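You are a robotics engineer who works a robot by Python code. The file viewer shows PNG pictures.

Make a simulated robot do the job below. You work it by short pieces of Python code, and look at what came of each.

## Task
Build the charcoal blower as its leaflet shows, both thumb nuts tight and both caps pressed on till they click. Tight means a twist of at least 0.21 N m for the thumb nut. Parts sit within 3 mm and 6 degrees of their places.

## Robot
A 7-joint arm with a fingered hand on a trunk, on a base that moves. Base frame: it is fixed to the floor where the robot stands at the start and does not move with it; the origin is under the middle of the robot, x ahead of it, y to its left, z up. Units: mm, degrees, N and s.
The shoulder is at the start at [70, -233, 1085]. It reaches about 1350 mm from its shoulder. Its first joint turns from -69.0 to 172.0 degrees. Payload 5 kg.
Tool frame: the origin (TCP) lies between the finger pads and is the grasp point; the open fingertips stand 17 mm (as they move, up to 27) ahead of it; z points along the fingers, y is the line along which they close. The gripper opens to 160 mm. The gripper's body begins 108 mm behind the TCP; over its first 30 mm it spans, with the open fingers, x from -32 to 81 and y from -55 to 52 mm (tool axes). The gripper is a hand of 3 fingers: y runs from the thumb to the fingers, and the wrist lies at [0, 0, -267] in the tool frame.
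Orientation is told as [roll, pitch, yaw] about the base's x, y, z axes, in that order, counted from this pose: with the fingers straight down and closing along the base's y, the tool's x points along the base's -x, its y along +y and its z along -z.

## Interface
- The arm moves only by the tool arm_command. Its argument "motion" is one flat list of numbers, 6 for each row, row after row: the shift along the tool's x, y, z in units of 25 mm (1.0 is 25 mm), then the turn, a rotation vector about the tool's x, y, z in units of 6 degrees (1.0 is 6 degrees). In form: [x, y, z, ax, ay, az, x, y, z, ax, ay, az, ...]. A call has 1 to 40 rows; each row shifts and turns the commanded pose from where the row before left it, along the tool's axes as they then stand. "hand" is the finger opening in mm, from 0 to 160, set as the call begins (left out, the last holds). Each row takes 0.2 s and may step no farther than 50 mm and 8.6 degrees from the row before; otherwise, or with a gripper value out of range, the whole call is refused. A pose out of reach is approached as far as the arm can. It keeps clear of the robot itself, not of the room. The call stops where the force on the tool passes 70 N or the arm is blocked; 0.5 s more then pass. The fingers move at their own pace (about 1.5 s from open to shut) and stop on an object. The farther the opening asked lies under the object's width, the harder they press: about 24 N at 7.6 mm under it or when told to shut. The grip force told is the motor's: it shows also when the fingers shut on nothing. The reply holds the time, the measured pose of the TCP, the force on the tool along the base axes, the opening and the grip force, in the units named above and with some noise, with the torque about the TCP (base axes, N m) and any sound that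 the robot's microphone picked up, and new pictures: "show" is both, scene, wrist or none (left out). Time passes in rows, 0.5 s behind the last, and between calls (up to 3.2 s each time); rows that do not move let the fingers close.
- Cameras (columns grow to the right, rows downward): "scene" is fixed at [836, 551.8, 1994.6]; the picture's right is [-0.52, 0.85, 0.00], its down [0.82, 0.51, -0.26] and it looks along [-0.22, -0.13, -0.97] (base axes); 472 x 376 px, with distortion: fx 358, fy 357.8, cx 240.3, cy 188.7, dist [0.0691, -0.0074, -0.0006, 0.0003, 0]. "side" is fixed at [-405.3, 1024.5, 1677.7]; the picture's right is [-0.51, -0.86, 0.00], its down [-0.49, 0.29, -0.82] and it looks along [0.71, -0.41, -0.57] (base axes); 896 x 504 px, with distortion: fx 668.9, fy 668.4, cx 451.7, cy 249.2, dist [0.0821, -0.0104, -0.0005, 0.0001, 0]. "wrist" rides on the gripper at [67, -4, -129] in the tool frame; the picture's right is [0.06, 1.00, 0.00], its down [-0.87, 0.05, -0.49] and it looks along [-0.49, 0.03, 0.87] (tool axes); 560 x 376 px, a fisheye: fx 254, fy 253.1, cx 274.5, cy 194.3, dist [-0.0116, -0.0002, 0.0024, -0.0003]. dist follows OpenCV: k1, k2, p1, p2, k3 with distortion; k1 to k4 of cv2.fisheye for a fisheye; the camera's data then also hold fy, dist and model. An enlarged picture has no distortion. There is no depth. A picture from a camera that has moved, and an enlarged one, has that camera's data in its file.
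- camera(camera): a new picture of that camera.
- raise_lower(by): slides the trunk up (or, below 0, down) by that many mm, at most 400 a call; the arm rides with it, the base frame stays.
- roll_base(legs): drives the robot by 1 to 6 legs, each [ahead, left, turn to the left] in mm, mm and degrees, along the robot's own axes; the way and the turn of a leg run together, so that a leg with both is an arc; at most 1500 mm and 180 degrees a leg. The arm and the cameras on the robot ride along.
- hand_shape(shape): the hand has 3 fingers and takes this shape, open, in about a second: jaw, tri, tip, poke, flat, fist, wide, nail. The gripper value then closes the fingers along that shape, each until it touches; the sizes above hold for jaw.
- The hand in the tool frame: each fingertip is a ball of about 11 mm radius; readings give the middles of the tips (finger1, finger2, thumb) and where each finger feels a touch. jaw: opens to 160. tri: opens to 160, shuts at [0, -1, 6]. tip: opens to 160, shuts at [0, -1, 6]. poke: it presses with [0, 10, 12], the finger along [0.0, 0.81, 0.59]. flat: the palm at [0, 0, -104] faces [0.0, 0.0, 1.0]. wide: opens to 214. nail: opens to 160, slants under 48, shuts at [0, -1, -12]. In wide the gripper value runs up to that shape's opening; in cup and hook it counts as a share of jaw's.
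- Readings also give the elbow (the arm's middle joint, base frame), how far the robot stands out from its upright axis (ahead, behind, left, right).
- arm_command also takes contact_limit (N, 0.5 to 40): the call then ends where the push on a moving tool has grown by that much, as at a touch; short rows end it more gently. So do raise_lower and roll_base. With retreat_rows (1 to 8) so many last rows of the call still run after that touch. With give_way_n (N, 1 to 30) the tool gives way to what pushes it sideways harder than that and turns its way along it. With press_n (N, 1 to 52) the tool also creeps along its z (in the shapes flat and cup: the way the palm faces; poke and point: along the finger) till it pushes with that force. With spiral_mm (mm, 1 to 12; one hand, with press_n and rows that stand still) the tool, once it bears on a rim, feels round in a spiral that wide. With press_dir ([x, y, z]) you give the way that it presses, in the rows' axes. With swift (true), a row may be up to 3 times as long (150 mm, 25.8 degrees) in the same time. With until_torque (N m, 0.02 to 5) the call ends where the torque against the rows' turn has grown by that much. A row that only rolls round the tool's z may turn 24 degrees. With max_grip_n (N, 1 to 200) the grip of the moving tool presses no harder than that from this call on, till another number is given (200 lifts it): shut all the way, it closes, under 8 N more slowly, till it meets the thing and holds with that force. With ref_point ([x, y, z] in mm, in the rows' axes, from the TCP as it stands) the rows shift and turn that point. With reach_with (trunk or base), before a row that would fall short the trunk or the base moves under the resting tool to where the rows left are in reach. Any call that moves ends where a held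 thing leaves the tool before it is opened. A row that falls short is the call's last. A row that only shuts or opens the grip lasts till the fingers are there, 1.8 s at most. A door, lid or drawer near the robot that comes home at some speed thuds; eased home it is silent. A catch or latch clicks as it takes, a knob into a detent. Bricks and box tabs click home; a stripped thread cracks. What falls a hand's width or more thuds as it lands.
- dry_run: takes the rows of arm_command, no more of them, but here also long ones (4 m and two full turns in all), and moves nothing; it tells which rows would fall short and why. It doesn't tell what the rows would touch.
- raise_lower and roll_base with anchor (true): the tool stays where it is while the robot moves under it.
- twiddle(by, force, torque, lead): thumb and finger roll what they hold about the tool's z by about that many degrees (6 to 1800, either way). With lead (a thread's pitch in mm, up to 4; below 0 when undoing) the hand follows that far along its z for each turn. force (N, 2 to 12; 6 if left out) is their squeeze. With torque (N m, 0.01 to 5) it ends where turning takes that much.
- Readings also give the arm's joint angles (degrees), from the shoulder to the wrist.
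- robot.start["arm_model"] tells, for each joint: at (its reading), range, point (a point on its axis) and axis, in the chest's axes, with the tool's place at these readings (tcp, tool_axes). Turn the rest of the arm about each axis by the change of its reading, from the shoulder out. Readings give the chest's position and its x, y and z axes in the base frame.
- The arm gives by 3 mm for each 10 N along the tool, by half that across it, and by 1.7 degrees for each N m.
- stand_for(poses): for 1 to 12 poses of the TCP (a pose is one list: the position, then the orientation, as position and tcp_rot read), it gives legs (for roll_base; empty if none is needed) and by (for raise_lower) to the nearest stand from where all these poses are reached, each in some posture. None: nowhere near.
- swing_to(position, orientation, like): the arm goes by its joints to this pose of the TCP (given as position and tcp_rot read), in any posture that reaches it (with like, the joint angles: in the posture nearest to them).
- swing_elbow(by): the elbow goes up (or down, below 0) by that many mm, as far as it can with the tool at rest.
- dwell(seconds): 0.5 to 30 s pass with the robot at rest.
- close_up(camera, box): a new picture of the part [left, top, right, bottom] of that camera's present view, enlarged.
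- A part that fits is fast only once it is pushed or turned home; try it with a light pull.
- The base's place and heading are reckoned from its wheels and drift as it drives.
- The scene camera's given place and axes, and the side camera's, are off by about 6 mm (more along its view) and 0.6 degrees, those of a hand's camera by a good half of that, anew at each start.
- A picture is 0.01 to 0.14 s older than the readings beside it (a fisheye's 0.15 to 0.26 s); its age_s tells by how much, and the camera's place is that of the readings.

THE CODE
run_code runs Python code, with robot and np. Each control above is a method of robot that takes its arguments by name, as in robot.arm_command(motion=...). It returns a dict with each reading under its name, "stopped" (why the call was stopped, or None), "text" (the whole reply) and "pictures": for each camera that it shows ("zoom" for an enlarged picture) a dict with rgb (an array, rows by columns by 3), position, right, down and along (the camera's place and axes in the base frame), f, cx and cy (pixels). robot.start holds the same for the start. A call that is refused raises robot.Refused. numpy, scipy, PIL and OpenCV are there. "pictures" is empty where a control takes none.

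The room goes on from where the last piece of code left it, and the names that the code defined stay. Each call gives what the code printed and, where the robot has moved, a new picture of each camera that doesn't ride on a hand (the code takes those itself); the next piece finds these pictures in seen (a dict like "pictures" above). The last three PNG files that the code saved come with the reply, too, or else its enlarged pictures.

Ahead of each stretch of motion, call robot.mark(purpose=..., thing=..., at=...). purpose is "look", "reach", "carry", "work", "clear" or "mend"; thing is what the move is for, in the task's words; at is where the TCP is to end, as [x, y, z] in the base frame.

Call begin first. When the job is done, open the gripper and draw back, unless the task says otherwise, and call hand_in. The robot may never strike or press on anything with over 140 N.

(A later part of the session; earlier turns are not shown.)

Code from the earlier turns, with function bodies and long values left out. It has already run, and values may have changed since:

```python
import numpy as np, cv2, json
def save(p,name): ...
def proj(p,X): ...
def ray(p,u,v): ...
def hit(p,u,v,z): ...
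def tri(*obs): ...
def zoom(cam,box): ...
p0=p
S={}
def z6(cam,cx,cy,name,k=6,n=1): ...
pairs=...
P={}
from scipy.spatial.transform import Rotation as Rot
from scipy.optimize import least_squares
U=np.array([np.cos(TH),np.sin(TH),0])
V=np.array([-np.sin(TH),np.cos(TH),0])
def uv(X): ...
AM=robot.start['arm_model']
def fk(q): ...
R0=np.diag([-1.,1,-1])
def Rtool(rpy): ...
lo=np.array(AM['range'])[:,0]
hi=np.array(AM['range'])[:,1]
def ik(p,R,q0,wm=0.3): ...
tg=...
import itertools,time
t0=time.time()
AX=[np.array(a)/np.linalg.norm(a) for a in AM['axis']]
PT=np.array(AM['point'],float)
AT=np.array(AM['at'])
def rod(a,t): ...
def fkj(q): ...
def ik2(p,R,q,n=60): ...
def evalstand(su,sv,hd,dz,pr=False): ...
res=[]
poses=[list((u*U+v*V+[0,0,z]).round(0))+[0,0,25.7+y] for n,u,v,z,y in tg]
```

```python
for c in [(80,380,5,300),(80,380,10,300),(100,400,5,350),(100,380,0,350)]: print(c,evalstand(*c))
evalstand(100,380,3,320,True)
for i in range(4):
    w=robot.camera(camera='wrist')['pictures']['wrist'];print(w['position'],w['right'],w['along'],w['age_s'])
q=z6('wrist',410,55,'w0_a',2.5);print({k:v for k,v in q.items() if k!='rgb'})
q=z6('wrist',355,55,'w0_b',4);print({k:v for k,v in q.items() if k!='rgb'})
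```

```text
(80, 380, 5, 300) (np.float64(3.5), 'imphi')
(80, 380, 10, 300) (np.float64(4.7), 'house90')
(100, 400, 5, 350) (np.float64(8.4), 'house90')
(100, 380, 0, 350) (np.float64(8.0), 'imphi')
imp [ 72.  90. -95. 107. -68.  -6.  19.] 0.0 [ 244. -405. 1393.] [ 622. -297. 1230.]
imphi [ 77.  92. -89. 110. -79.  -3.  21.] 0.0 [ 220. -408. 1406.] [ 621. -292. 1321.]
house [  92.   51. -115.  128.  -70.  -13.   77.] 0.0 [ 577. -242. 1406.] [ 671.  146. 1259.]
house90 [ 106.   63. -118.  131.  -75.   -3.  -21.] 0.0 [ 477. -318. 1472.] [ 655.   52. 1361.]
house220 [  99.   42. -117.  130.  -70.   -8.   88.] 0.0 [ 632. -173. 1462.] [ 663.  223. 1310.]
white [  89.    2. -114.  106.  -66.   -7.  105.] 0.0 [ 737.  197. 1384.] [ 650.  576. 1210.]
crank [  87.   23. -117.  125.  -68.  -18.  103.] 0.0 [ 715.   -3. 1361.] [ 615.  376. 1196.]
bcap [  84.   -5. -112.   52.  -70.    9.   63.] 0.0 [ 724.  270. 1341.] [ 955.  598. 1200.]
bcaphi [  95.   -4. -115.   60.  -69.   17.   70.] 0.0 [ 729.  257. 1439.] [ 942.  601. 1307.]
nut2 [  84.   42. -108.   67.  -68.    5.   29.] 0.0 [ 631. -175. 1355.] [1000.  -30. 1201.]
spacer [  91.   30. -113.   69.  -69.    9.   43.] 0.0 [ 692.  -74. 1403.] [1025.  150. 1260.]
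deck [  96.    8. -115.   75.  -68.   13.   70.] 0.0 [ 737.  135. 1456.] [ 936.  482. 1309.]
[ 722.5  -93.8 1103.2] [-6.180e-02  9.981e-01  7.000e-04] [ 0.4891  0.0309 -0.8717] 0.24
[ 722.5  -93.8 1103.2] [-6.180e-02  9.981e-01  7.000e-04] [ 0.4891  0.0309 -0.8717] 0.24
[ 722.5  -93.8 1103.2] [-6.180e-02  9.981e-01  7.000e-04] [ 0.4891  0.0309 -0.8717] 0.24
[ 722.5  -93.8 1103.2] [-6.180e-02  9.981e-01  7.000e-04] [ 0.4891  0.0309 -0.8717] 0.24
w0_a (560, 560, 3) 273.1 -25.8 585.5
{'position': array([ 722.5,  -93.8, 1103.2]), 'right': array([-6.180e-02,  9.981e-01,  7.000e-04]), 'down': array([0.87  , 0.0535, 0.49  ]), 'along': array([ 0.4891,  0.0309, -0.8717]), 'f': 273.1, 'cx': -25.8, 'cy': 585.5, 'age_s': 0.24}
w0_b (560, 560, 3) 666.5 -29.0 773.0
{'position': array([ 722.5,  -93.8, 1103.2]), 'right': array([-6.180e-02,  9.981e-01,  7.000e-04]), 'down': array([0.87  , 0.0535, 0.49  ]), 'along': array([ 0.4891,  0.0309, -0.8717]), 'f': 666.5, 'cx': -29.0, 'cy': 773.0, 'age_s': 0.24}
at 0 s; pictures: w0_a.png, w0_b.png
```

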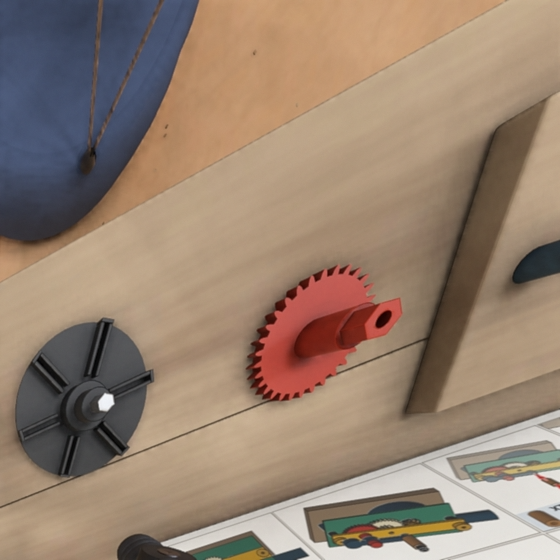

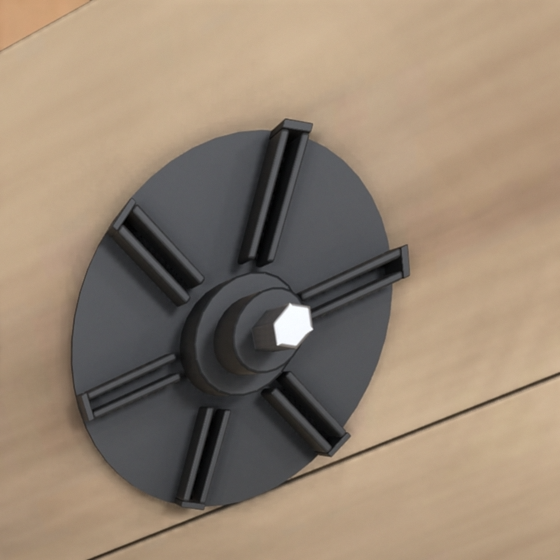

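```python
lib=r'''
import numpy as np, cv2
from PIL import Image
from scipy.spatial.transform import Rotation as Rot
from scipy.optimize import least_squares
from scipy.ndimage import map_coordinates, gaussian_filter
TH=np.radians(25.7)
RT=np.array([[np.cos(TH),np.sin(TH),0],[-np.sin(TH),np.cos(TH),0],[0,0,1]])  # base -> table frame
def camname(p):
    if 'cam' in p: return p['cam']
    if abs(p['position'][2]-1994.6)<1: return 'scene'
    if abs(p['position'][2]-1677.7)<1: return 'side'
    return 'wrist'
def cam(p,C=None):
    C=C or CAL
    c=C[camname(p)]
    R=np.array([p['right'],p['down'],p['along']],float).T
    u_,s_,v_=np.linalg.svd(R);R=RT@u_@v_
    pos=RT@np.array(p['position'],float)+R@c[:3]
    return pos,R@Rot.from_rotvec(np.radians(c[3:6])).as_matrix()
def proj(p,X,C=None):
    pos,R=cam(p,C);Y=(np.atleast_2d(np.array(X,float))-pos)@R
    return np.stack([p['cx']+p['f']*Y[:,0]/Y[:,2],p['cy']+p['f']*Y[:,1]/Y[:,2]],-1)
def ray(p,u,v,C=None):
    pos,R=cam(p,C);d=R@np.array([(u-p['cx'])/p['f'],(v-p['cy'])/p['f'],1]);return pos,d/np.linalg.norm(d)
def hit(p,u,v,z,ax=2):
    pos,d=ray(p,u,v);return pos+d*(z-pos[ax])/d[ax]
def tri(*obs):
    A=np.zeros((3,3));b=np.zeros(3)
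    for p,u,v in obs:
        pos,d=ray(p,u,v);M=np.eye(3)-np.outer(d,d);A+=M;b+=M@pos
    X=np.linalg.solve(A,b)
    return X,[tuple(np.round(proj(p,X)[0]-[u,v],1)) for p,u,v in obs]
def circ(c,r,n=72,a0=0,a1=360):
    a=np.radians(np.linspace(a0,a1,n));return np.array(c,float)+r*np.stack([np.cos(a),np.sin(a),0*a],-1)
def hexa(c,af,ang):
    a=np.radians(ang+60*np.arange(7));return np.array(c,float)+af/np.sqrt(3)*np.stack([np.cos(a),np.sin(a),0*a],-1)
def overlay(p,curves,name,k=2,crop=None,gam=1.0):
    im=(255*(np.asarray(p['rgb'])/255.)**gam).astype(np.uint8)
    im=cv2.resize(im,None,fx=k,fy=k,interpolation=cv2.INTER_CUBIC)
    cols=[(0,255,0),(255,0,255),(0,255,255),(255,255,0),(255,80,0),(255,255,255)]
    for i,c in enumerate(curves):
        q=(proj(p,c)+0.5)*k-0.5
        if len(q)==1: cv2.drawMarker(im,tuple(int(round(x)) for x in q[0]),cols[i%6],cv2.MARKER_CROSS,12,1)
        else: cv2.polylines(im,[np.round(q*16).astype(np.int32)],False,cols[i%6],1,cv2.LINE_AA,4)
    if crop is not None: im=im[int(crop[1]*k):int(crop[3]*k),int(crop[0]*k):int(crop[2]*k)]
    if name: Image.fromarray(im).save(name)
    return im
'''
open('lib.py','w').write(lib);exec(lib)
np.set_printoptions(suppress=True,linewidth=160,legacy='1.25')
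CAL={k:np.zeros(6) for k in('side','scene','wrist')}
OBS={k:list(v) for k,v in pairs.items()}
OBS['imp_top'].append(('w0_b',292.5,325.5));OBS['red_top'].append(('w0_a',384,318))
OBS['board_c']=[('w0_a',407,412),('c_house',9,264),('s_imp',16,361)]
OBS['board_d']=[('w0_a',497,129),('c_house',33,85),('s_imp',384,490)]
OBS['board_d']=OBS['board_d'][1:]
GROUPS=[['deck_h1','deck_h2','deck_c1','deck_c2','deck_c3'],['studA_top','studB_top'],['spacer1','spacer2'],['br_mid','br_big'],['board_c','board_d'],['crank_hex','crank_wt']]
def bundle(OBS,GROUPS,prior={'side':(6,.6),'scene':(6,.6),'wrist':(3,.35)},extra=None,verbose=True):
    keys=[k for k in OBS if len(OBS[k])>1];X0=np.array([tri(*[(S[n],u,v) for n,u,v in OBS[k]])[0] for k in keys])
    cams=['side','scene','wrist']
    def f(x,full=False):
        C={c:x[6*i:6*i+6] for i,c in enumerate(cams)};X=dict(zip(keys,x[18:].reshape(-1,3)));r=[];cc={};D={}
        for k in keys:
            D[k]=[]
            for n,u,v in OBS[k]:
                p=S[n]
                if n not in cc: cc[n]=cam(p,C)
                pos,R=cc[n];Y=(X[k]-pos)@R
                e=np.array([p['cx']+p['f']*Y[0]/Y[2]-u,p['cy']+p['f']*Y[1]/Y[2]-v]);mm=np.linalg.norm(Y)/p['f']
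                sg=np.hypot(0.7,0.3/mm) if camname(p)=='wrist' else 0.8
                r+=list(e/sg);D[k].append((n,tuple((e*mm).round(1))))
        for g in GROUPS:
            z=np.array([X[k][2] for k in g if k in X]);r+=list((z-z.mean())/0.2)
        for c in cams: r+=list(C[c][:3]/prior[c][0])+list(C[c][3:]/prior[c][1])
        if extra: r+=list(extra(X,C))
        return (C,X,D) if full else np.array(r)
    s=least_squares(f,np.r_[np.concatenate([CAL[c] for c in cams]),X0.ravel()],loss='soft_l1',f_scale=2)
    C,X,D=f(s.x,True)
    print('cost',s.cost,{c:C[c].round(2) for c in C})
    if verbose:
        for k in keys: print(k,X[k].round(1),D[k])
    return C,X
CAL,P=bundle(OBS,GROUPS)
```

```text
cost 41.412966149487495 {'side': array([-2.31,  1.97,  6.66, -0.34, -0.24,  0.19]), 'scene': array([ 3.81,  1.3 , -6.2 , -0.13, -0.38, -0.33]), 'wrist': array([-1.09, -1.1 , -0.6 , -0.52,  1.59,  0.24])}
studA_top [658.6 220.9 926.2] [('s_house', (0.0, -0.0)), ('c_house', (0.1, -0.0))]
pin_top [659.2 147.1 863.7] [('s_house', (0.0, -0.0)), ('c_house', (0.0, 0.0))]
studB_top [659.9 -12.2 926.2] [('s_imp', (0.0, 0.0)), ('c_house', (-0.0, 0.1))]
red_top [ 649.5 -124.7  870.9] [('s_imp', (-0.5, -0.6)), ('c_imp', (3.4, -1.1)), ('w0_a', (-2.9, -2.0))]
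imp_top [ 630.1 -300.6  875.3] [('s_imp', (0.2, 0.0)), ('c_imp', (-0.3, 0.8)), ('w0_b', (0.1, 0.0))]
crankpin [672.7 368.2 879.2] [('s_crank', (-0.0, 0.0)), ('c_rack', (-0.0, -0.1))]
crank_hex [604.8 368.2 830.8] [('s_crank', (-0.0, -0.0)), ('c_rack', (-0.0, -0.2))]
crank_wt [565.6 368.1 830.9] [('s_crank', (0.0, 0.0)), ('c_rack', (0.1, 0.3))]
white_top [644.9 572.3 839.1] [('s_gear', (-0.1, 0.0)), ('c_rack', (-0.3, -0.3))]
nut1 [884.3 600.4 831. ] [('s_gear', (0.0, 0.0)), ('c_deck', (0.1, 0.1))]
blackcap [975.3 593.  830.2] [('s_deck', (0.0, 0.0)), ('c_deck', (0.1, 0.1))]
deck_h1 [1084.1  475.7  832.2] [('s_deck', (0.0, 0.1)), ('c_deck', (-0.2, 0.4))]
deck_h2 [850.9 474.6 832.3] [('s_deck', (0.0, 0.1)), ('c_deck', (-0.7, 0.6))]
deck_p1 [957.5 475.1 865.8] [('s_deck', (-0.0, -0.0)), ('c_deck', (-0.0, -0.0))]
deck_p2 [905.4 474.9 904.3] [('s_deck', (0.0, 0.0)), ('c_deck', (0.0, 0.0))]
deck_c1 [1095.   539.3  832.1] [('s_deck', (-0.1, -0.1)), ('c_deck', (0.0, -0.5))]
deck_c2 [1095.9  412.4  832.2] [('s_deck', (-0.1, -0.1)), ('c_deck', (-0.2, -0.6))]
deck_c3 [838.7 411.8 832.1] [('s_deck', (0.0, -0.1)), ('c_deck', (0.7, -0.2))]
br_mid [957.7 360.9 835.4] [('s_small', (0.0, -0.0)), ('c_small', (0.2, 0.1))]
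br_big [905.3 360.8 835.5] [('s_small', (0.1, 0.0)), ('c_small', (0.4, 0.7))]
pinion [932.2 290.7 835.2] [('s_small', (-0.1, 0.0)), ('c_small', (-0.4, -0.6))]
spacer1 [873. 268. 842.] [('s_small', (0.0, -0.0)), ('c_small', (0.3, 0.2))]
spacer2 [1047.4  135.5  842. ] [('s_small', (0.1, 0.0)), ('c_small', (0.2, 0.5))]
grip [929.8 191.6 857.1] [('s_small', (0.1, -0.0)), ('c_small', (0.2, 0.3))]
redcap [788.7 234.  830.9] [('s_small', (-0.0, 0.0)), ('c_small', (-0.0, -0.0))]
board_c [739.5 -38.5 834.9] [('w0_a', (2.5, 3.8)), ('c_house', (-2.2, -1.0)), ('s_imp', (-0.0, 0.3))]
board_d [581.6 -37.9 835. ] [('c_house', (-0.5, 0.3)), ('s_imp', (0.0, 0.2))]
at 0 s; pictures: none, as the robot has not moved
```

```python
pr={'side':(np.array([6,6,15]),.6),'scene':(np.array([6,6,15]),.6),'wrist':(3,.35)}
CAL,P=bundle(OBS,GROUPS,pr)
print(robot.start['position'])
```

```text
cost 40.25752224874174 {'side': array([-2.31,  0.01, 13.01, -0.3 , -0.21,  0.2 ]), 'scene': array([ 2.5 ,  1.36, -3.66, -0.13, -0.43, -0.29]), 'wrist': array([-0.98, -0.48, -0.53, -0.58,  1.64,  0.3 ])}
studA_top [659.4 218.4 927.8] [('s_house', (-0.0, -0.0)), ('c_house', (0.1, -0.1))]
pin_top [660.  144.8 865.5] [('s_house', (0.0, -0.0)), ('c_house', (0.0, 0.0))]
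studB_top [660.7 -14.  927.8] [('s_imp', (0.0, 0.0)), ('c_house', (-0.0, 0.2))]
red_top [ 650.4 -126.1  872.8] [('s_imp', (-0.5, -0.6)), ('c_imp', (3.3, -1.1)), ('w0_a', (-2.7, -1.9))]
imp_top [ 630.9 -301.2  877.3] [('s_imp', (0.2, 0.0)), ('c_imp', (-0.2, 0.8)), ('w0_b', (0.1, 0.0))]
crankpin [673.6 365.  880.8] [('s_crank', (-0.0, 0.0)), ('c_rack', (-0.0, -0.1))]
crank_hex [606.  365.  832.6] [('s_crank', (-0.0, -0.0)), ('c_rack', (-0.0, -0.2))]
crank_wt [567.  364.9 832.7] [('s_crank', (0.0, 0.0)), ('c_rack', (0.1, 0.3))]
white_top [646.1 568.3 840.7] [('s_gear', (-0.1, 0.0)), ('c_rack', (-0.3, -0.3))]
nut1 [884.5 596.1 832.7] [('s_gear', (0.1, 0.0)), ('c_deck', (0.1, 0.2))]
blackcap [975.2 588.7 831.9] [('s_deck', (0.0, 0.0)), ('c_deck', (0.1, 0.1))]
deck_h1 [1083.4  471.9  834. ] [('s_deck', (0.0, 0.1)), ('c_deck', (-0.2, 0.4))]
deck_h2 [851.1 470.9 834.1] [('s_deck', (0.0, 0.1)), ('c_deck', (-0.6, 0.6))]
deck_p1 [957.4 471.4 867.5] [('s_deck', (-0.0, -0.0)), ('c_deck', (-0.0, -0.1))]
deck_p2 [905.5 471.2 905.8] [('s_deck', (0.0, 0.0)), ('c_deck', (0.0, 0.0))]
deck_c1 [1094.3  535.2  833.9] [('s_deck', (-0.1, -0.1)), ('c_deck', (0.0, -0.5))]
deck_c2 [1095.2  408.8  833.9] [('s_deck', (-0.1, -0.1)), ('c_deck', (-0.3, -0.6))]
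deck_c3 [839.  408.3 833.9] [('s_deck', (0.0, -0.1)), ('c_deck', (0.7, -0.2))]
br_mid [957.5 357.6 837.3] [('s_small', (0.0, -0.0)), ('c_small', (0.2, 0.1))]
br_big [905.3 357.5 837.3] [('s_small', (0.1, 0.0)), ('c_small', (0.4, 0.7))]
pinion [932.  287.7 837.1] [('s_small', (-0.1, 0.0)), ('c_small', (-0.5, -0.6))]
spacer1 [873.  265.1 843.9] [('s_small', (0.0, -0.0)), ('c_small', (0.3, 0.1))]
spacer2 [1046.8  133.   843.9] [('s_small', (0.1, 0.1)), ('c_small', (0.1, 0.4))]
grip [929.6 189.  858.9] [('s_small', (0.1, -0.0)), ('c_small', (0.2, 0.3))]
redcap [789.1 231.2 832.8] [('s_small', (-0.0, 0.0)), ('c_small', (-0.0, -0.0))]
board_c [740.  -40.2 836.9] [('w0_a', (2.4, 3.8)), ('c_house', (-2.2, -1.0)), ('s_imp', (-0.0, 0.3))]
board_d [582.6 -39.5 837. ] [('c_house', (-0.4, 0.3)), ('s_imp', (0.0, 0.2))]
[789.8, -87.4, 973.9]
at 0 s; pictures: none, as the robot has not moved
```

```python
OBS['board_c'][0]=('w0_a',437,412);OBS['board_d'].append(('w0_a',545,93))
CAL,P=bundle(OBS,GROUPS,pr)
```

```text
cost 15.734408607721395 {'side': array([ 1.11, -2.47, -1.13, -0.26, -0.15,  0.18]), 'scene': array([ -2.41,  -0.54, -17.03,  -0.  ,  -0.37,  -0.26]), 'wrist': array([ 0.92, -0.91,  0.8 ,  0.48, -0.06,  0.12])}
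studA_top [655.8 215.3 931.6] [('s_house', (-0.0, -0.1)), ('c_house', (0.2, -0.2))]
pin_top [656.3 141.  868.7] [('s_house', (0.0, -0.0)), ('c_house', (0.0, 0.0))]
studB_top [657.  -19.4 931.6] [('s_imp', (0.0, 0.1)), ('c_house', (-0.2, 0.1))]
red_top [ 647.8 -136.7  873.1] [('s_imp', (-0.1, 0.0)), ('c_imp', (-0.6, 0.8)), ('w0_a', (-0.1, -0.8))]
imp_top [ 626.1 -307.6  882.2] [('s_imp', (0.1, -0.1)), ('c_imp', (1.1, -0.1)), ('w0_b', (-0.1, 0.1))]
crankpin [670.1 363.4 884.1] [('s_crank', (-0.0, 0.0)), ('c_rack', (-0.0, -0.1))]
crank_hex [601.7 363.5 835.6] [('s_crank', (-0.0, -0.0)), ('c_rack', (0.0, -0.1))]
crank_wt [562.3 363.4 835.6] [('s_crank', (0.0, 0.0)), ('c_rack', (0.2, 0.4))]
white_top [642.3 568.8 843.6] [('s_gear', (-0.1, 0.0)), ('c_rack', (-0.3, -0.4))]
nut1 [883.1 596.5 835.3] [('s_gear', (0.0, 0.0)), ('c_deck', (0.1, 0.1))]
blackcap [974.7 589.  834.4] [('s_deck', (0.0, 0.0)), ('c_deck', (0.1, 0.1))]
deck_h1 [1083.9  470.9  836.6] [('s_deck', (0.1, 0.1)), ('c_deck', (-0.1, 0.5))]
deck_h2 [849.4 470.1 836.7] [('s_deck', (0.0, 0.1)), ('c_deck', (-0.7, 0.6))]
deck_p1 [956.8 470.5 870.4] [('s_deck', (-0.0, -0.0)), ('c_deck', (-0.1, -0.1))]
deck_p2 [904.4 470.3 909. ] [('s_deck', (-0.0, -0.0)), ('c_deck', (-0.0, -0.0))]
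deck_c1 [1094.9  534.9  836.5] [('s_deck', (-0.1, -0.1)), ('c_deck', (0.2, -0.6))]
deck_c2 [1095.8  407.2  836.5] [('s_deck', (-0.1, -0.1)), ('c_deck', (-0.2, -0.5))]
deck_c3 [837.2 406.9 836.5] [('s_deck', (0.0, -0.1)), ('c_deck', (0.6, -0.1))]
br_mid [956.8 355.6 840. ] [('s_small', (0.0, -0.0)), ('c_small', (0.3, 0.1))]
br_big [904.  355.6 840. ] [('s_small', (0.1, 0.0)), ('c_small', (0.4, 0.7))]
pinion [931.  285.  839.9] [('s_small', (-0.1, 0.0)), ('c_small', (-0.5, -0.6))]
spacer1 [871.4 262.4 846.8] [('s_small', (0.0, -0.1)), ('c_small', (0.4, 0.1))]
spacer2 [1046.8  128.8  846.9] [('s_small', (0.1, 0.1)), ('c_small', (0.1, 0.5))]
grip [928.5 185.4 862. ] [('s_small', (0.1, -0.0)), ('c_small', (0.2, 0.2))]
redcap [786.6 228.2 835.7] [('s_small', (-0.0, 0.0)), ('c_small', (-0.0, -0.0))]
board_c [736.7 -44.5 841.1] [('w0_a', (-0.7, -1.2)), ('c_house', (-1.1, -1.4)), ('s_imp', (-0.5, 0.1))]
board_d [577.6 -44.5 840.9] [('c_house', (0.0, -0.3)), ('s_imp', (0.2, -0.0)), ('w0_a', (1.0, 1.1))]
at 0 s; pictures: none, as the robot has not moved
```

```python
lib2=r'''
def arc(p,c,r,side='all',n=48,half=85):
    if side=='all': return circ(c,r,n)
    pos,_=cam(p);a=np.degrees(np.arctan2(pos[1]-c[1],pos[0]-c[0]))+(180 if side=='back' else 0)
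    return circ(c,r,n//2,a-half,a+half)
def sil(p,c,r,z0,z1,n=10):
    pos,_=cam(p);d=pos[:2]-np.array(c[:2]);L=np.linalg.norm(d);a=np.arctan2(d[1],d[0]);b=np.arccos(min(r/L,1))
    return [np.stack([np.full(n,c[0]+r*np.cos(a+s*b)),np.full(n,c[1]+r*np.sin(a+s*b)),np.linspace(z0,z1,n)],-1) for s in(1,-1)]
def seg(a,b,n=12,m=0.05):
    t=np.linspace(m,1-m,n)[:,None];return np.array(a,float)*(1-t)+np.array(b,float)*t
def _img(p):
    if '_g' not in p: p['_g']=gaussian_filter(np.sqrt(np.asarray(p['rgb'],float)/255.)*255,(0.8,0.8,0))
    return p['_g']
def edges(p,curves,w,thr=1.5):
    im=_img(p);out=[]
    for c in curves:
        q=proj(p,c);t=np.gradient(q,axis=0);t/=np.linalg.norm(t,axis=1)[:,None]+1e-9;nn=np.stack([-t[:,1],t[:,0]],-1)
        s=np.arange(-w-1,w+1.01,0.25);prof=0
        for o in(-1.5,0,1.5):
            xy=q[:,None,:]+s[None,:,None]*nn[:,None,:]+o*t[:,None,:]
            prof=prof+np.stack([map_coordinates(im[...,k],[xy[...,1],xy[...,0]],order=1,mode='nearest') for k in range(3)],-1)/3
        g=np.linalg.norm(prof[:,4:]-prof[:,:-4],axis=-1);ss=s[2:-2]
        gw=g*np.exp(-0.5*(ss/(w*0.9))**2);i=gw.argmax(1);j=np.arange(len(q))
        for _ in range(6):
            i=np.where(g[j,np.minimum(i+1,len(ss)-1)]>g[j,i],np.minimum(i+1,len(ss)-1),i);i=np.where(g[j,np.maximum(i-1,0)]>g[j,i],np.maximum(i-1,0),i)
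        ok=(g[j,i]>thr)&(i>0)&(i<len(ss)-1)&(q[:,0]>2)&(q[:,1]>2)&(q[:,0]<im.shape[1]-3)&(q[:,1]<im.shape[0]-3)
        out.append((q+ss[i][:,None]*nn,nn,ok*np.minimum(1,g[j,i]/6)))
    return out
def efit(pics,model,x0,ws=(8,5,3,2),sig=None,name=None,k=2,crop=None,gam=0.7,pr=True):
    x=np.array(x0,float);x0=x.copy();sig=np.full(len(x),20.) if sig is None else np.array(sig,float)
    for w in ws:
        E=[edges(p,model(x,p),w) for p in pics]
        def f(y):
            r=[]
            for p,Ep in zip(pics,E):
                for c,(e,nn,wt) in zip(model(y,p),Ep): r.append(((proj(p,c)-e)*nn).sum(1)*wt)
            return np.r_[np.concatenate(r),(y-x0)/sig]
        s=least_squares(f,x,loss='cauchy',f_scale=max(0.7,w/4));x=s.x
    r=s.fun[:-len(x)];r=r[r!=0]
    if pr: print('fit',x.round(2),'n',len(r),'med',np.median(np.abs(r)).round(2),'inl',(np.abs(r)<1).mean().round(2))
    if name:
        ims=[overlay(p,model(x,p),None,k,(crop[i] if crop else None),gam) for i,p in enumerate(pics)];sheet(ims,name)
    return x
def sheet(ims,name):
    H=max(i.shape[0] for i in ims)
    Image.fromarray(np.concatenate([np.pad(i,((0,H-i.shape[0]),(0,4),(0,0))) for i in ims],1)).save(name)
def zat(p,c,u,v):
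    pos,d=ray(p,u,v);t=((np.array(c[:2])-pos[:2])@d[:2])/(d[:2]@d[:2]);X=pos+t*d
    return round(X[2],1),round(float(np.linalg.norm(X[:2]-c[:2])),1)
'''
open('lib2.py','w').write(lib2);exec(lib2)
c=P['imp_top'];p=S['s_imp']
for n,(u,v) in dict(up_l=(545,106),up_r=(599,108),up_b=(544,146),lo_l=(526,150),lo_r=(609,152),lo_b=(525,184),disc_l=(431,183),disc_r=(696,192)).items(): print(n,zat(p,c,u,v))
c=P['pin_top'];p=S['s_house']
for n,(u,v) in dict(rim_l=(291,190),rim_r=(667,187),in_l=(308,190),wash_l=(442,266),pin_l=(466,240),bot_r=(661,280)).items(): print(n,zat(p,c,u,v))
c=P['studA_top']
for n,(u,v) in dict(top=(360,167),thr=(350,215),post_l=(333,294),bot=(334,390)).items(): print(n,zat(p,c,u,v))
def m_house(x,p):
    u,v,z,ro,ri,zw,rw,zb=x
    return [arc(p,(u,v,z),ro),arc(p,(u,v,z),ri),arc(p,(u,v,zw),rw,'back' if camname(p)=='side' else 'all',half=120),arc(p,(u,v,zb),ro,'front',half=60)]
xh=efit([S['s_house'],S['c_house']],m_house,[656.3,141,882,64,58,846,12,841],name='o1.png',k=1.5)
```

```text
up_l (864.5, 11.2)
up_r (866.1, 10.7)
up_b (845.6, 9.7)
lo_l (842.9, 16.8)
lo_r (846.0, 17.1)
lo_b (826.7, 15.6)
disc_l (823.4, 54.6)
disc_r (832.4, 54.6)
rim_l (880.0, 63.8)
rim_r (885.2, 64.3)
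in_l (879.7, 58.0)
wash_l (846.6, 11.7)
pin_l (858.0, 3.6)
bot_r (845.7, 64.1)
top (933.1, 0.0)
thr (914.0, 3.2)
post_l (881.9, 8.7)
bot (841.6, 8.4)
fit [656.05 141.03 882.55  64.12  58.07 847.49  11.81 843.22] n 306 med 0.26 inl 0.97
at 0 s; pictures: none, as the robot has not moved
```

```python
import os;print(os.getcwd(),os.path.exists('o1.png'))
def slotcurves(c,ang,z,hw,r0,r1,ks=range(6)):
    out=[]
    for k in ks:
        a=np.radians(ang+60*k);d=np.array([np.cos(a),np.sin(a),0]);n=np.array([-d[1],d[0],0]);o=np.array([c[0],c[1],z])
        for s in(1,-1): out.append(seg(o+d*r0+s*hw*n,o+d*r1+s*hw*n,8))
    return out
def m_imp(x,p):
    u,v,zd,rd,z1,r1,z2,r2,z3,af,ah,ang,zs,hw=x
    return [arc(p,(u,v,zd),rd,'back'),arc(p,(u,v,z1),r1,'front'),arc(p,(u,v,z2),r2)]+[seg(*hexa((u,v,z3),af,ah)[i:i+2],4,.2) for i in range(6)]+slotcurves((u,v),ang,zs,hw,22,50)
xi=efit([S['s_imp']],m_imp,[626.1,-307.6,827,54.6,844.5,17,865.3,11,882.2,10,30,30,837,2],sig=[1,1,2,1,1,1,1,1,.5,1,10,5,2,1],name='o2.png',k=3,crop=[(410,40,720,280)],gam=.55)
q=S['w0_b'];overlay(q,m_imp(xi,q),'o3.png',2,gam=.6);
```

```text
/workdir/runs/start0 True
fit [ 626.22 -307.86  828.63   54.95  846.21   16.5   865.5    10.8   882.12    9.76    3.22   30.5   837.75    0.04] n 190 med 0.3 inl 0.79
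at 0 s; pictures: o2.png, o3.png
```

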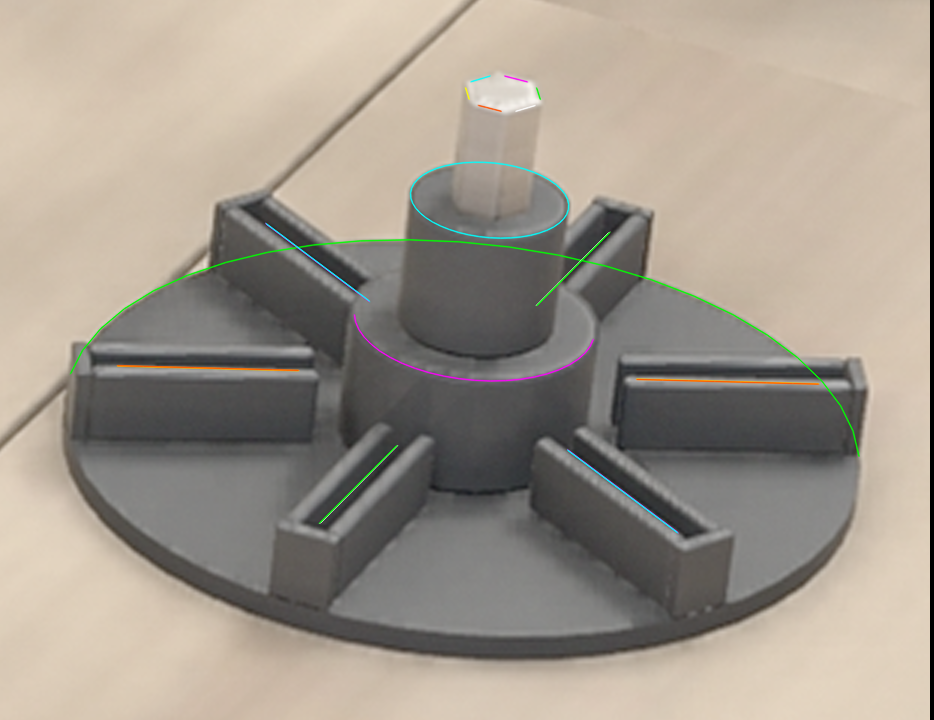

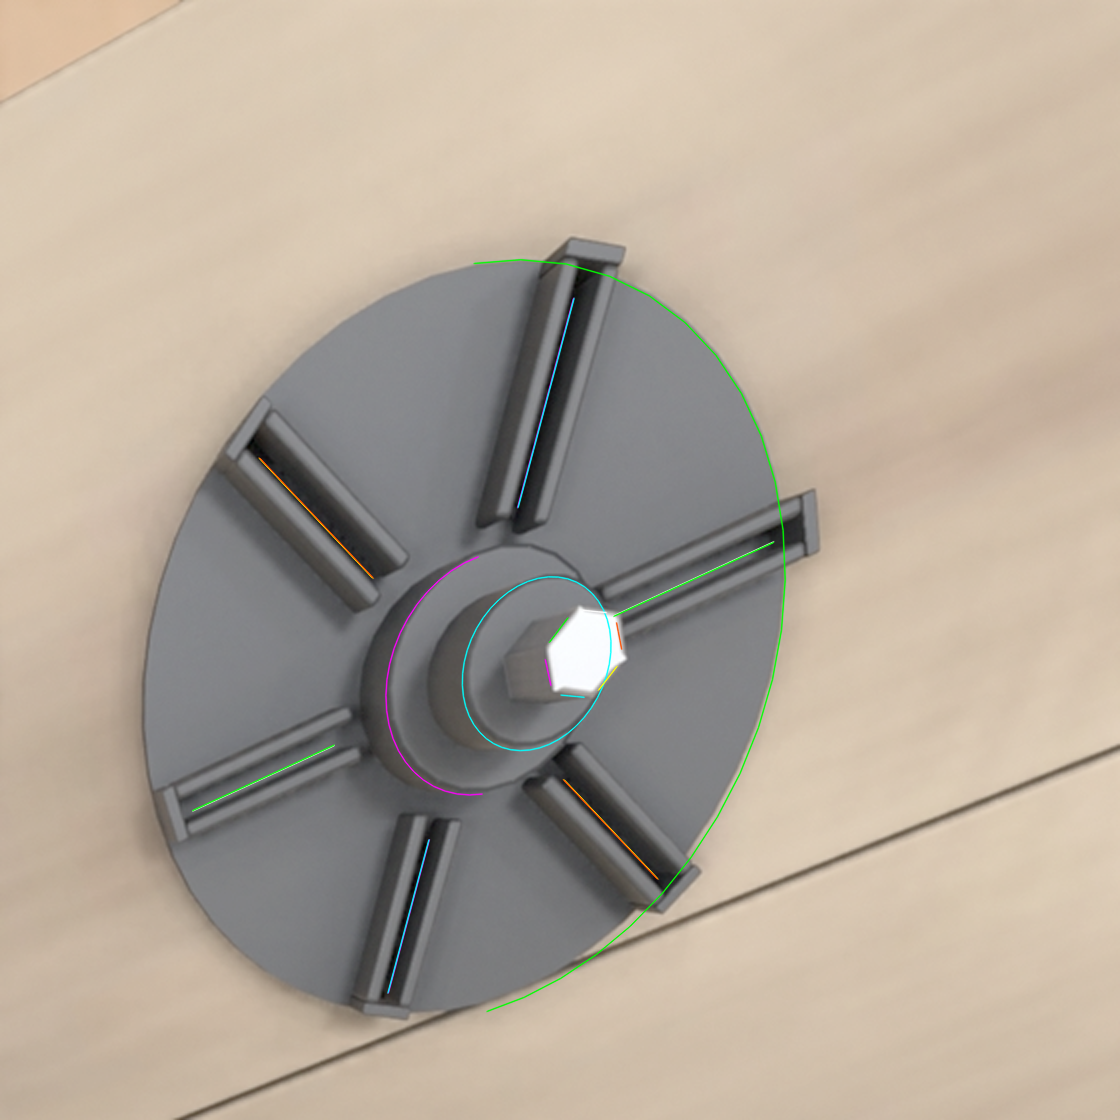

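```python
lib3=r'''
R0=np.diag([-1.,1,-1])
def RY(yaw,roll=0,pitch=0): return Rot.from_euler('xyz',[roll,pitch,yaw],degrees=True).as_matrix()@R0
def pose(r=None):
    r=r or ST['r'];a=r['tcp_rot']
    return RT@np.array(r['position'],float),RT@Rot.from_euler('xyz',a,degrees=True).as_matrix()@R0
def rpy(R): return Rot.from_matrix(R@R0).as_euler('xyz',degrees=True)
def rep(r,tag=''):
    ST['r']=r;p,R=pose(r);ST['log'].append(r)
    extra=[l for l in r['text'].split('\n') if l.split(':')[0] not in('t','position','tcp_rot','contact_force','torque','grip_width','grasp_force','shape','fingertips','joint angles','elbow','trunk travel left (down, up)','robot x, y, heading','stands out','chest position','chest axes')]
    print(tag,'t',r['t'],'p',p.round(1),'rpy',rpy(R).round(1),'F',(RT@r['contact_force']).round(1),'T',(RT@r['torque']).round(2),'w',r['grip_width'],'g',r['grasp_force'],'stop',r['stopped'],extra)
    return r
def mark(purpose,thing,at): robot.mark(purpose=purpose,thing=thing,at=[float(round(a,1)) for a in RT.T@np.array(at,float)])
def rows_from(poses,start):
    p,R=start;m=[]
    for q,Q in poses:
        m+=list(R.T@(q-p)/25)+list(np.degrees(Rot.from_matrix(R.T@Q).as_rotvec())/6);p,R=q,Q
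    return [float(round(a,5)) for a in m]
def plan(wps,v=44,w=8.0,blend=40,acc=14,vend=None,start=None):
    start=start or ST['cmd'];K=[start]
    for a in wps:
        o=a[1] if len(a)>1 else K[-1][1]
        K.append((np.array(a[0],float),RY(o) if np.isscalar(o) else o))
    Rs=start[1];y0=rpy(Rs)
    Z=[]
    for p,R in K:
        e=rpy(R)
        if Z: e[2]=Z[-1][5]+(e[2]-Z[-1][5]+180)%360-180
        Z.append(np.r_[p,e])
    Z=np.array(Z);D=[Z[0]]
    for i in range(1,len(Z)-1):
        a,b,c=Z[i-1:i+2];la=np.linalg.norm((b-a)[:3])+1e-6;lc=np.linalg.norm((c-b)[:3])+1e-6
        bl=blend[i-1] if hasattr(blend,'__len__') else blend
        A=b+(a-b)*min(.5 if i>1 else .9,bl/la);Cc=b+(c-b)*min(.5 if i<len(Z)-2 else .9,bl/lc)
        D+=list(np.linspace(D[-1],A,30)[1:])
        D+=[(1-t)**2*A+2*t*(1-t)*b+t*t*Cc for t in np.linspace(0,1,30)[1:]]
    D+=list(np.linspace(D[-1],Z[-1],30)[1:]);D=np.array(D)
    d=np.diff(D,axis=0);ds=np.maximum(np.linalg.norm(d[:,:3],axis=1),np.linalg.norm(d[:,3:],axis=1)*v/w)+1e-9
    s=np.r_[0,np.cumsum(ds)];L=s[-1];sg=np.linspace(0,L,600)
    vv=np.minimum(np.minimum(v,np.sqrt(2*acc*sg+9)),np.sqrt(2*(vend or acc*.6)*(L-sg)+2))
    T=np.r_[0,np.cumsum(np.diff(sg)*2/(vv[1:]+vv[:-1]))];n=max(1,int(np.ceil(T[-1])))
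    sk=np.interp(np.linspace(0,T[-1],n+1)[1:],T,sg)
    Q=np.stack([np.interp(sk,s,D[:,j]) for j in range(6)],-1)
    return [(q[:3],RY(q[5],q[3],q[4])) for q in Q]
def run(poses,tag='',still=0,**kw):
    poses=list(poses)+[poses[-1] if len(poses) else ST['cmd']]*still
    while len(poses):
        ch,poses=poses[:40],poses[40:]
        r=robot.arm_command(motion=rows_from(ch,ST['cmd']),**kw);rep(r,tag)
        if r['stopped'] or 'press_n' in kw or 'give_way_n' in kw: ST['cmd']=pose(r);break
        ST['cmd']=ch[-1]
    return r
def go(wps,tag='',still=0,v=44,w=8.0,blend=40,acc=14,vend=None,**kw):
    return run(plan(wps,v,w,blend,acc,vend),tag,still,**kw)
def dry(wps,**k):
    ps=plan(wps,**k);print(len(ps),robot.dry_run(motion=rows_from(ps[:40],ST['cmd']))['text'])
'''
open('lib3.py','w').write(lib3);exec(lib3)
ST={'r':robot.start,'log':[]};ST['cmd']=pose();print(ST['cmd'][0],rpy(ST['cmd'][1]))
imp=np.array([626.2,-307.8,0])
mark('reach','impeller',imp+[0,0,935])
r=rep(robot.hand_shape(shape='tri'));print(r['fingertips'])
r=go([(imp+[0,0,935],-30)],hand=70);print(r['text'])
w=robot.camera(camera='wrist')['pictures']['wrist'];save(w,'w.png');p,R=pose();print(R.T@(RT@w['position']-p))
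```

```text
[ 673.76882745 -421.25807667  973.9       ] [  0.    0.  -25.6]
 t 0.9 p [ 673.8 -421.   974.1] rpy [  0.1   0.  -25.6] F [ 0.1 -0.   0.6] T [ 0.03 -0.    0.  ] w 160.1 g 0.0 stop None []
[[15.3, 89.9, 6.6], [-14.9, 90.4, 7.3], [-0.1, -92.5, 5.3]]
 t 3.5 p [ 624.1 -307.5  936.9] rpy [ -0.2   0.  -30. ] F [-0.5 -0.5 -0.2] T [ 0.01 -0.03 -0.05] w 69.5 g 0.0 stop None ["joints allow a turn about the tool's z of: [80.0, -270.0]"]
t: 3.5
position: [695.7, -6.4, 936.9]
tcp_rot: [-0.2, 0.0, -4.3]
contact_force: [-0.2, -0.7, -0.2]
torque: [0.02, -0.02, -0.05]
grip_width: 69.5
grasp_force: 0.0
shape: tri
fingertips: [[15.4, 44.8, 6.2], [-14.4, 44.5, 5.6], [-0.8, -46.9, 4.6]]
joint angles: [128.1, 19.0, -115.3, 107.7, -68.2, 30.3, 90.6]
elbow: [511.3, -382.2, 1405.6]
joints allow a turn about the tool's z of: [80.0, -270.0]
trunk travel left (down, up): [-475.0, 465.0]
robot x, y, heading: [1.3, 1.6, -0.2]
stands out: [751.0, 280.0, 280.0, 474.0]
chest position: [4.5, -1.9, 1085.3]
chest axes: [[1.0, 0.0, -0.0044], [0.0, 1.0, 0.0024], [0.0044, -0.0024, 1.0]]
[  65.54505476   -4.97609849 -128.58341355]
at 4 s; pictures: scene, side, w.png
```

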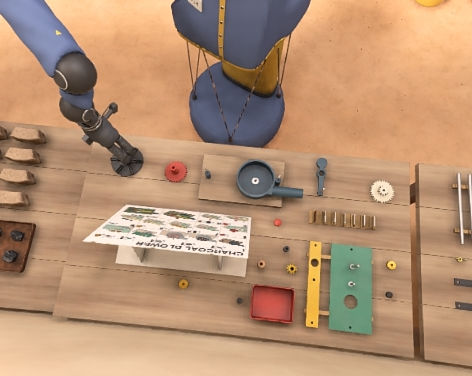

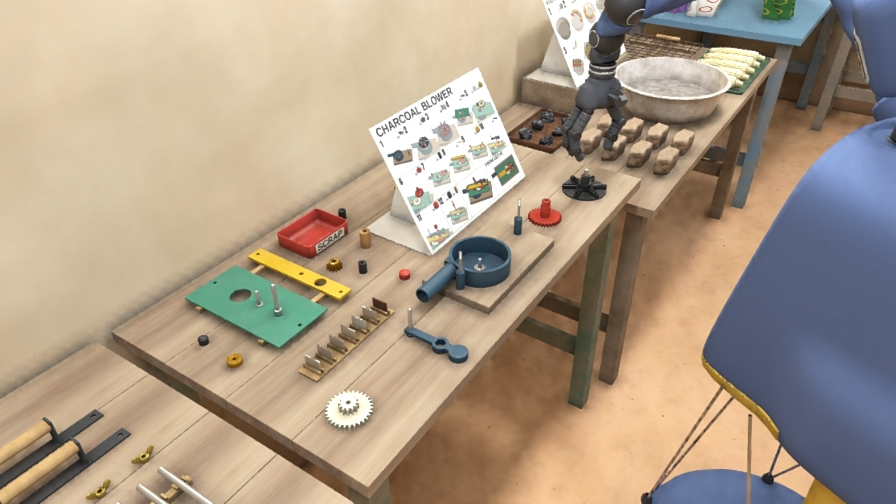

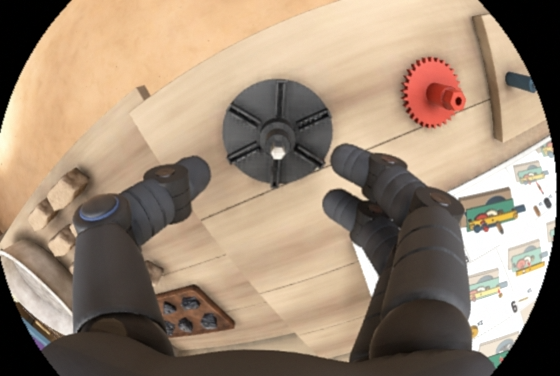

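```python
def wcheck():
    w=robot.camera(camera='wrist')['pictures']['wrist'];p,R=pose();Rc=RT@np.array([w['right'],w['down'],w['along']]).T
    print('cam in tool',(R.T@(RT@w['position']-p)).round(2),Rot.from_matrix(R.T@Rc).as_euler('xyz',degrees=True).round(2),w['position']);return w
wcheck()
for i in range(2):
    r=rep(robot.dwell(seconds=0.5));wcheck();print(r['chest position'],r['joint angles'])
z6('wrist',278,132,'w1_imp',4);z6('wrist',437,95,'w1_red',4);z6('side',590,140,'s1_hand',6)
q=S['w1_imp'];overlay(q,m_imp(xi,q),'o3.png',2,gam=.6);
```

```text
cam in tool [  65.55   -4.98 -128.58] [-29.38   0.06  86.32] [ 630.    -6.  1065.5]
 t 4.0 p [ 626.  -306.3  935.7] rpy [ -0.2   0.1 -30. ] F [-0.2  0.1  1.2] T [-0.03  0.01 -0.03] w 69.5 g 0.0 stop None ['mean force: [0.16, 0.04, 0.01]']
cam in tool [  67.52   -7.02 -129.86] [-29.47   0.11  86.37] [ 629.3   -6.  1065.7]
[4.6, -2.0, 1085.3] [128.0, 19.0, -115.3, 107.6, -68.2, 30.3, 90.6]
 t 4.5 p [ 626.  -306.3  935.7] rpy [ -0.2   0.1 -30. ] F [-1.  -0.7  0.4] T [ 0.02 -0.01  0.04] w 69.5 g 0.0 stop None ['mean force: [0.3, 0.29, 0.15]']
cam in tool [  67.42   -7.11 -129.86] [-29.47   0.11  86.37] [ 629.4   -6.1 1065.7]
[4.6, -2.0, 1085.3] [128.0, 19.0, -115.3, 107.6, -68.2, 30.3, 90.6]
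w1_imp (560, 560, 3) 922.2 265.1 527.7
w1_red (560, 560, 3) 447.9 -174.0 560.8
s1_hand (506, 896, 3) 4027.5 -378.0 906.4
at 5 s; pictures: scene, side, w1_red.png, s1_hand.png, o3.png
```

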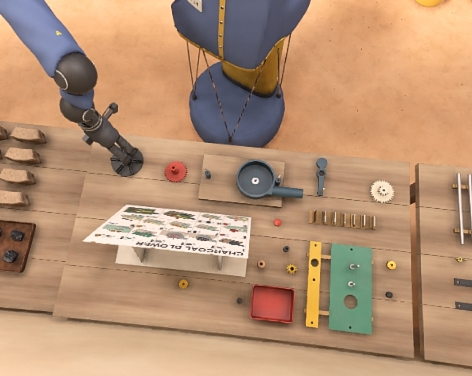

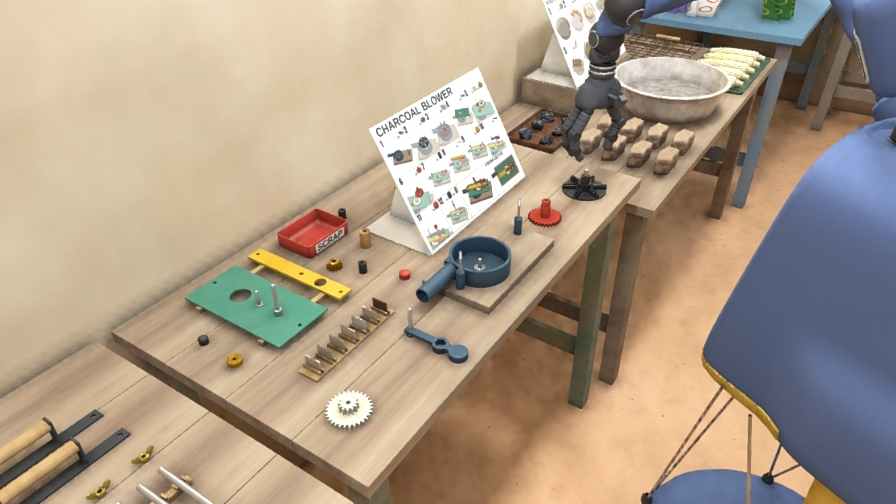

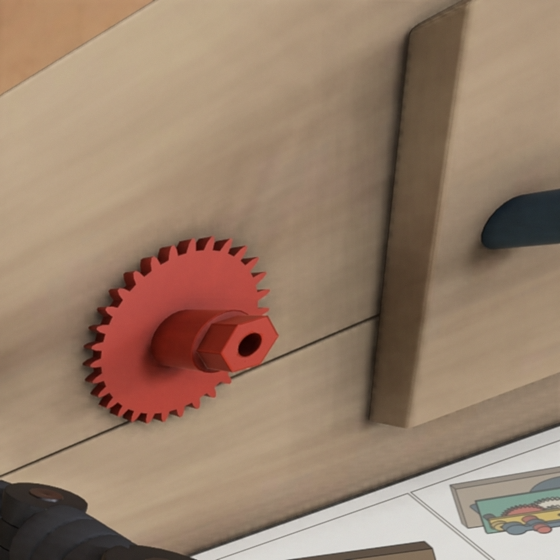

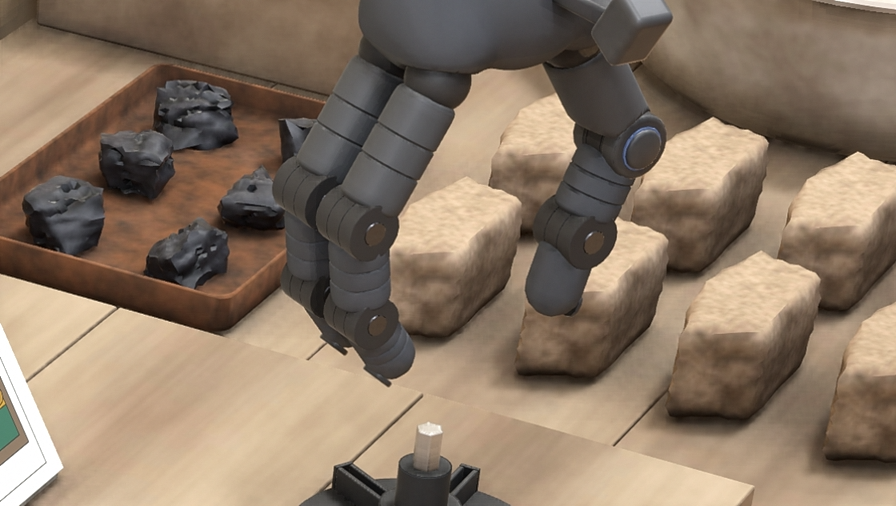

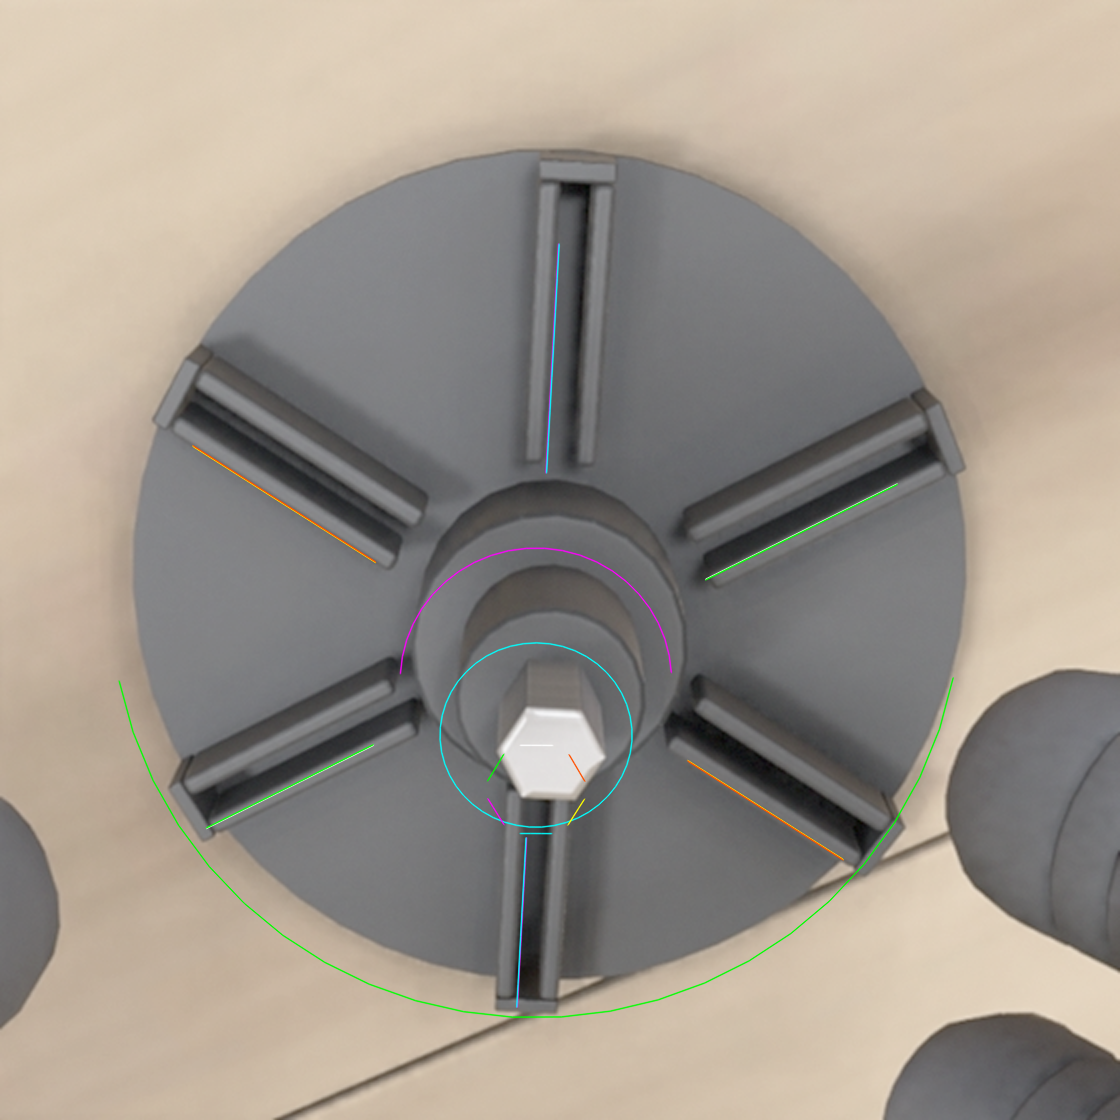

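```python
def un(u,v,k,c=(0,0)): return ((u+.5)/k-.5+c[0],(v+.5)/k-.5+c[1])
OBS['imp_top'].append(('w1_imp',*un(552,753,2)));OBS['red_top'].append(('w1_red',250,343));OBS['board_c'].append(('w1_red',409,428))
A1=[(879,848),(940,432),(577,170),(180,388),(191,812),(527,1005)];A0=[(680,890),(811,522),(597,251),(246,433),(172,812),(382,1012)];As=[(82,356),(305,537),(700,540),(855,370),(625,205),(243,199)]
for k in range(6): OBS['sl%d'%k]=[('w1_imp',*un(*A1[k],2)),('w0_b',*un(*A0[k],2)),('s_imp',*un(*As[k],3,(410,40)))]
GROUPS.append(['sl%d'%k for k in range(6)])
pr['wrist']=(4,.5)
CAL,P=bundle(OBS,GROUPS,pr)
```

```text
cost 38.04196101133469 {'side': array([ 1.44,  0.02, -9.88, -0.45, -0.29,  0.24]), 'scene': array([ -1.55,   0.81, -18.16,  -0.03,  -0.17,  -0.4 ]), 'wrist': array([ 2.95, -0.73,  1.16,  0.32, -0.31, -0.46])}
studA_top [655.4 220.6 926.1] [('s_house', (-0.0, 0.1)), ('c_house', (-0.2, 0.1))]
pin_top [655.9 146.3 862.9] [('s_house', (-0.0, 0.0)), ('c_house', (-0.0, -0.0))]
studB_top [656.7 -15.  926. ] [('s_imp', (-0.0, -0.1)), ('c_house', (0.1, -0.1))]
red_top [ 647.6 -132.5  866.7] [('s_imp', (-0.2, -0.1)), ('c_imp', (-0.2, 0.6)), ('w0_a', (0.2, -0.7)), ('w1_red', (-0.4, -0.3))]
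imp_top [ 626.7 -305.3  874.7] [('s_imp', (-0.3, -0.3)), ('c_imp', (0.6, 0.3)), ('w0_b', (-0.2, -0.1)), ('w1_imp', (-0.1, -0.2))]
crankpin [669.5 370.  879.2] [('s_crank', (-0.0, 0.0)), ('c_rack', (-0.1, -0.1))]
crank_hex [600.7 370.2 830.4] [('s_crank', (-0.0, -0.0)), ('c_rack', (-0.0, -0.2))]
crank_wt [561.1 370.  830.5] [('s_crank', (0.0, 0.0)), ('c_rack', (0.1, 0.4))]
white_top [641.2 576.7 839.3] [('s_gear', (-0.1, 0.0)), ('c_rack', (-0.3, -0.4))]
nut1 [883.4 605.  831.1] [('s_gear', (0.0, 0.0)), ('c_deck', (0.1, 0.1))]
blackcap [975.5 597.6 830.2] [('s_deck', (0.0, 0.0)), ('c_deck', (0.1, 0.1))]
deck_h1 [1085.6  478.9  831.9] [('s_deck', (0.1, 0.1)), ('c_deck', (-0.1, 0.5))]
deck_h2 [849.7 477.8 831.9] [('s_deck', (0.0, 0.2)), ('c_deck', (-0.7, 0.7))]
deck_p1 [957.7 478.2 865.9] [('s_deck', (-0.0, -0.0)), ('c_deck', (-0.0, -0.0))]
deck_p2 [905.  477.8 904.7] [('s_deck', (0.0, 0.0)), ('c_deck', (0.0, 0.0))]
deck_c1 [1096.8  543.2  831.8] [('s_deck', (-0.0, -0.1)), ('c_deck', (-0.0, -0.3))]
deck_c2 [1097.4  414.9  831.8] [('s_deck', (-0.1, -0.1)), ('c_deck', (-0.0, -0.6))]
deck_c3 [837.4 414.2 831.8] [('s_deck', (0.0, -0.1)), ('c_deck', (0.8, -0.2))]
br_mid [957.8 362.8 834.9] [('s_small', (0.0, -0.0)), ('c_small', (0.3, 0.1))]
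br_big [904.8 362.7 834.9] [('s_small', (0.1, 0.0)), ('c_small', (0.4, 0.8))]
pinion [932.  291.7 834.5] [('s_small', (-0.1, 0.0)), ('c_small', (-0.5, -0.6))]
spacer1 [872.2 268.7 841.1] [('s_small', (0.0, -0.0)), ('c_small', (0.2, 0.2))]
spacer2 [1048.5  134.9  841.1] [('s_small', (0.1, -0.0)), ('c_small', (0.3, 0.4))]
grip [929.6 191.4 856.4] [('s_small', (0.1, -0.0)), ('c_small', (0.2, 0.2))]
redcap [786.8 234.3 830. ] [('s_small', (-0.0, 0.0)), ('c_small', (-0.0, -0.0))]
board_c [737.1 -39.8 834.5] [('w0_a', (-0.1, -0.4)), ('c_house', (-1.0, -1.3)), ('s_imp', (-0.7, 0.1)), ('w1_red', (-0.4, -0.6))]
board_d [576.7 -40.3 834.3] [('c_house', (-0.0, -0.6)), ('s_imp', (0.5, 0.0)), ('w0_a', (2.6, 4.2))]
sl0 [ 672.7 -277.9  831.2] [('w1_imp', (0.2, 0.1)), ('w0_b', (-0.3, -0.1)), ('s_imp', (0.0, 0.1))]
sl1 [ 625.4 -251.4  831. ] [('w1_imp', (0.8, 0.4)), ('w0_b', (-0.2, -0.4)), ('s_imp', (0.3, -0.5))]
sl2 [ 579.4 -278.8  831.3] [('w1_imp', (0.4, -0.2)), ('w0_b', (-0.5, 0.1)), ('s_imp', (0.0, 0.1))]
sl3 [ 580.3 -333.   831.2] [('w1_imp', (-0.3, 0.8)), ('w0_b', (0.1, -0.4)), ('s_imp', (-0.1, 0.5))]
sl4 [ 626.9 -359.6  831.2] [('w1_imp', (-0.1, -0.2)), ('w0_b', (0.1, 0.4)), ('s_imp', (0.1, 0.2))]
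sl5 [ 673.5 -332.   831.1] [('w1_imp', (-0.2, 0.3)), ('w0_b', (0.6, 0.1)), ('s_imp', (0.3, -0.0))]
at 5 s; pictures: none, as the robot has not moved
```

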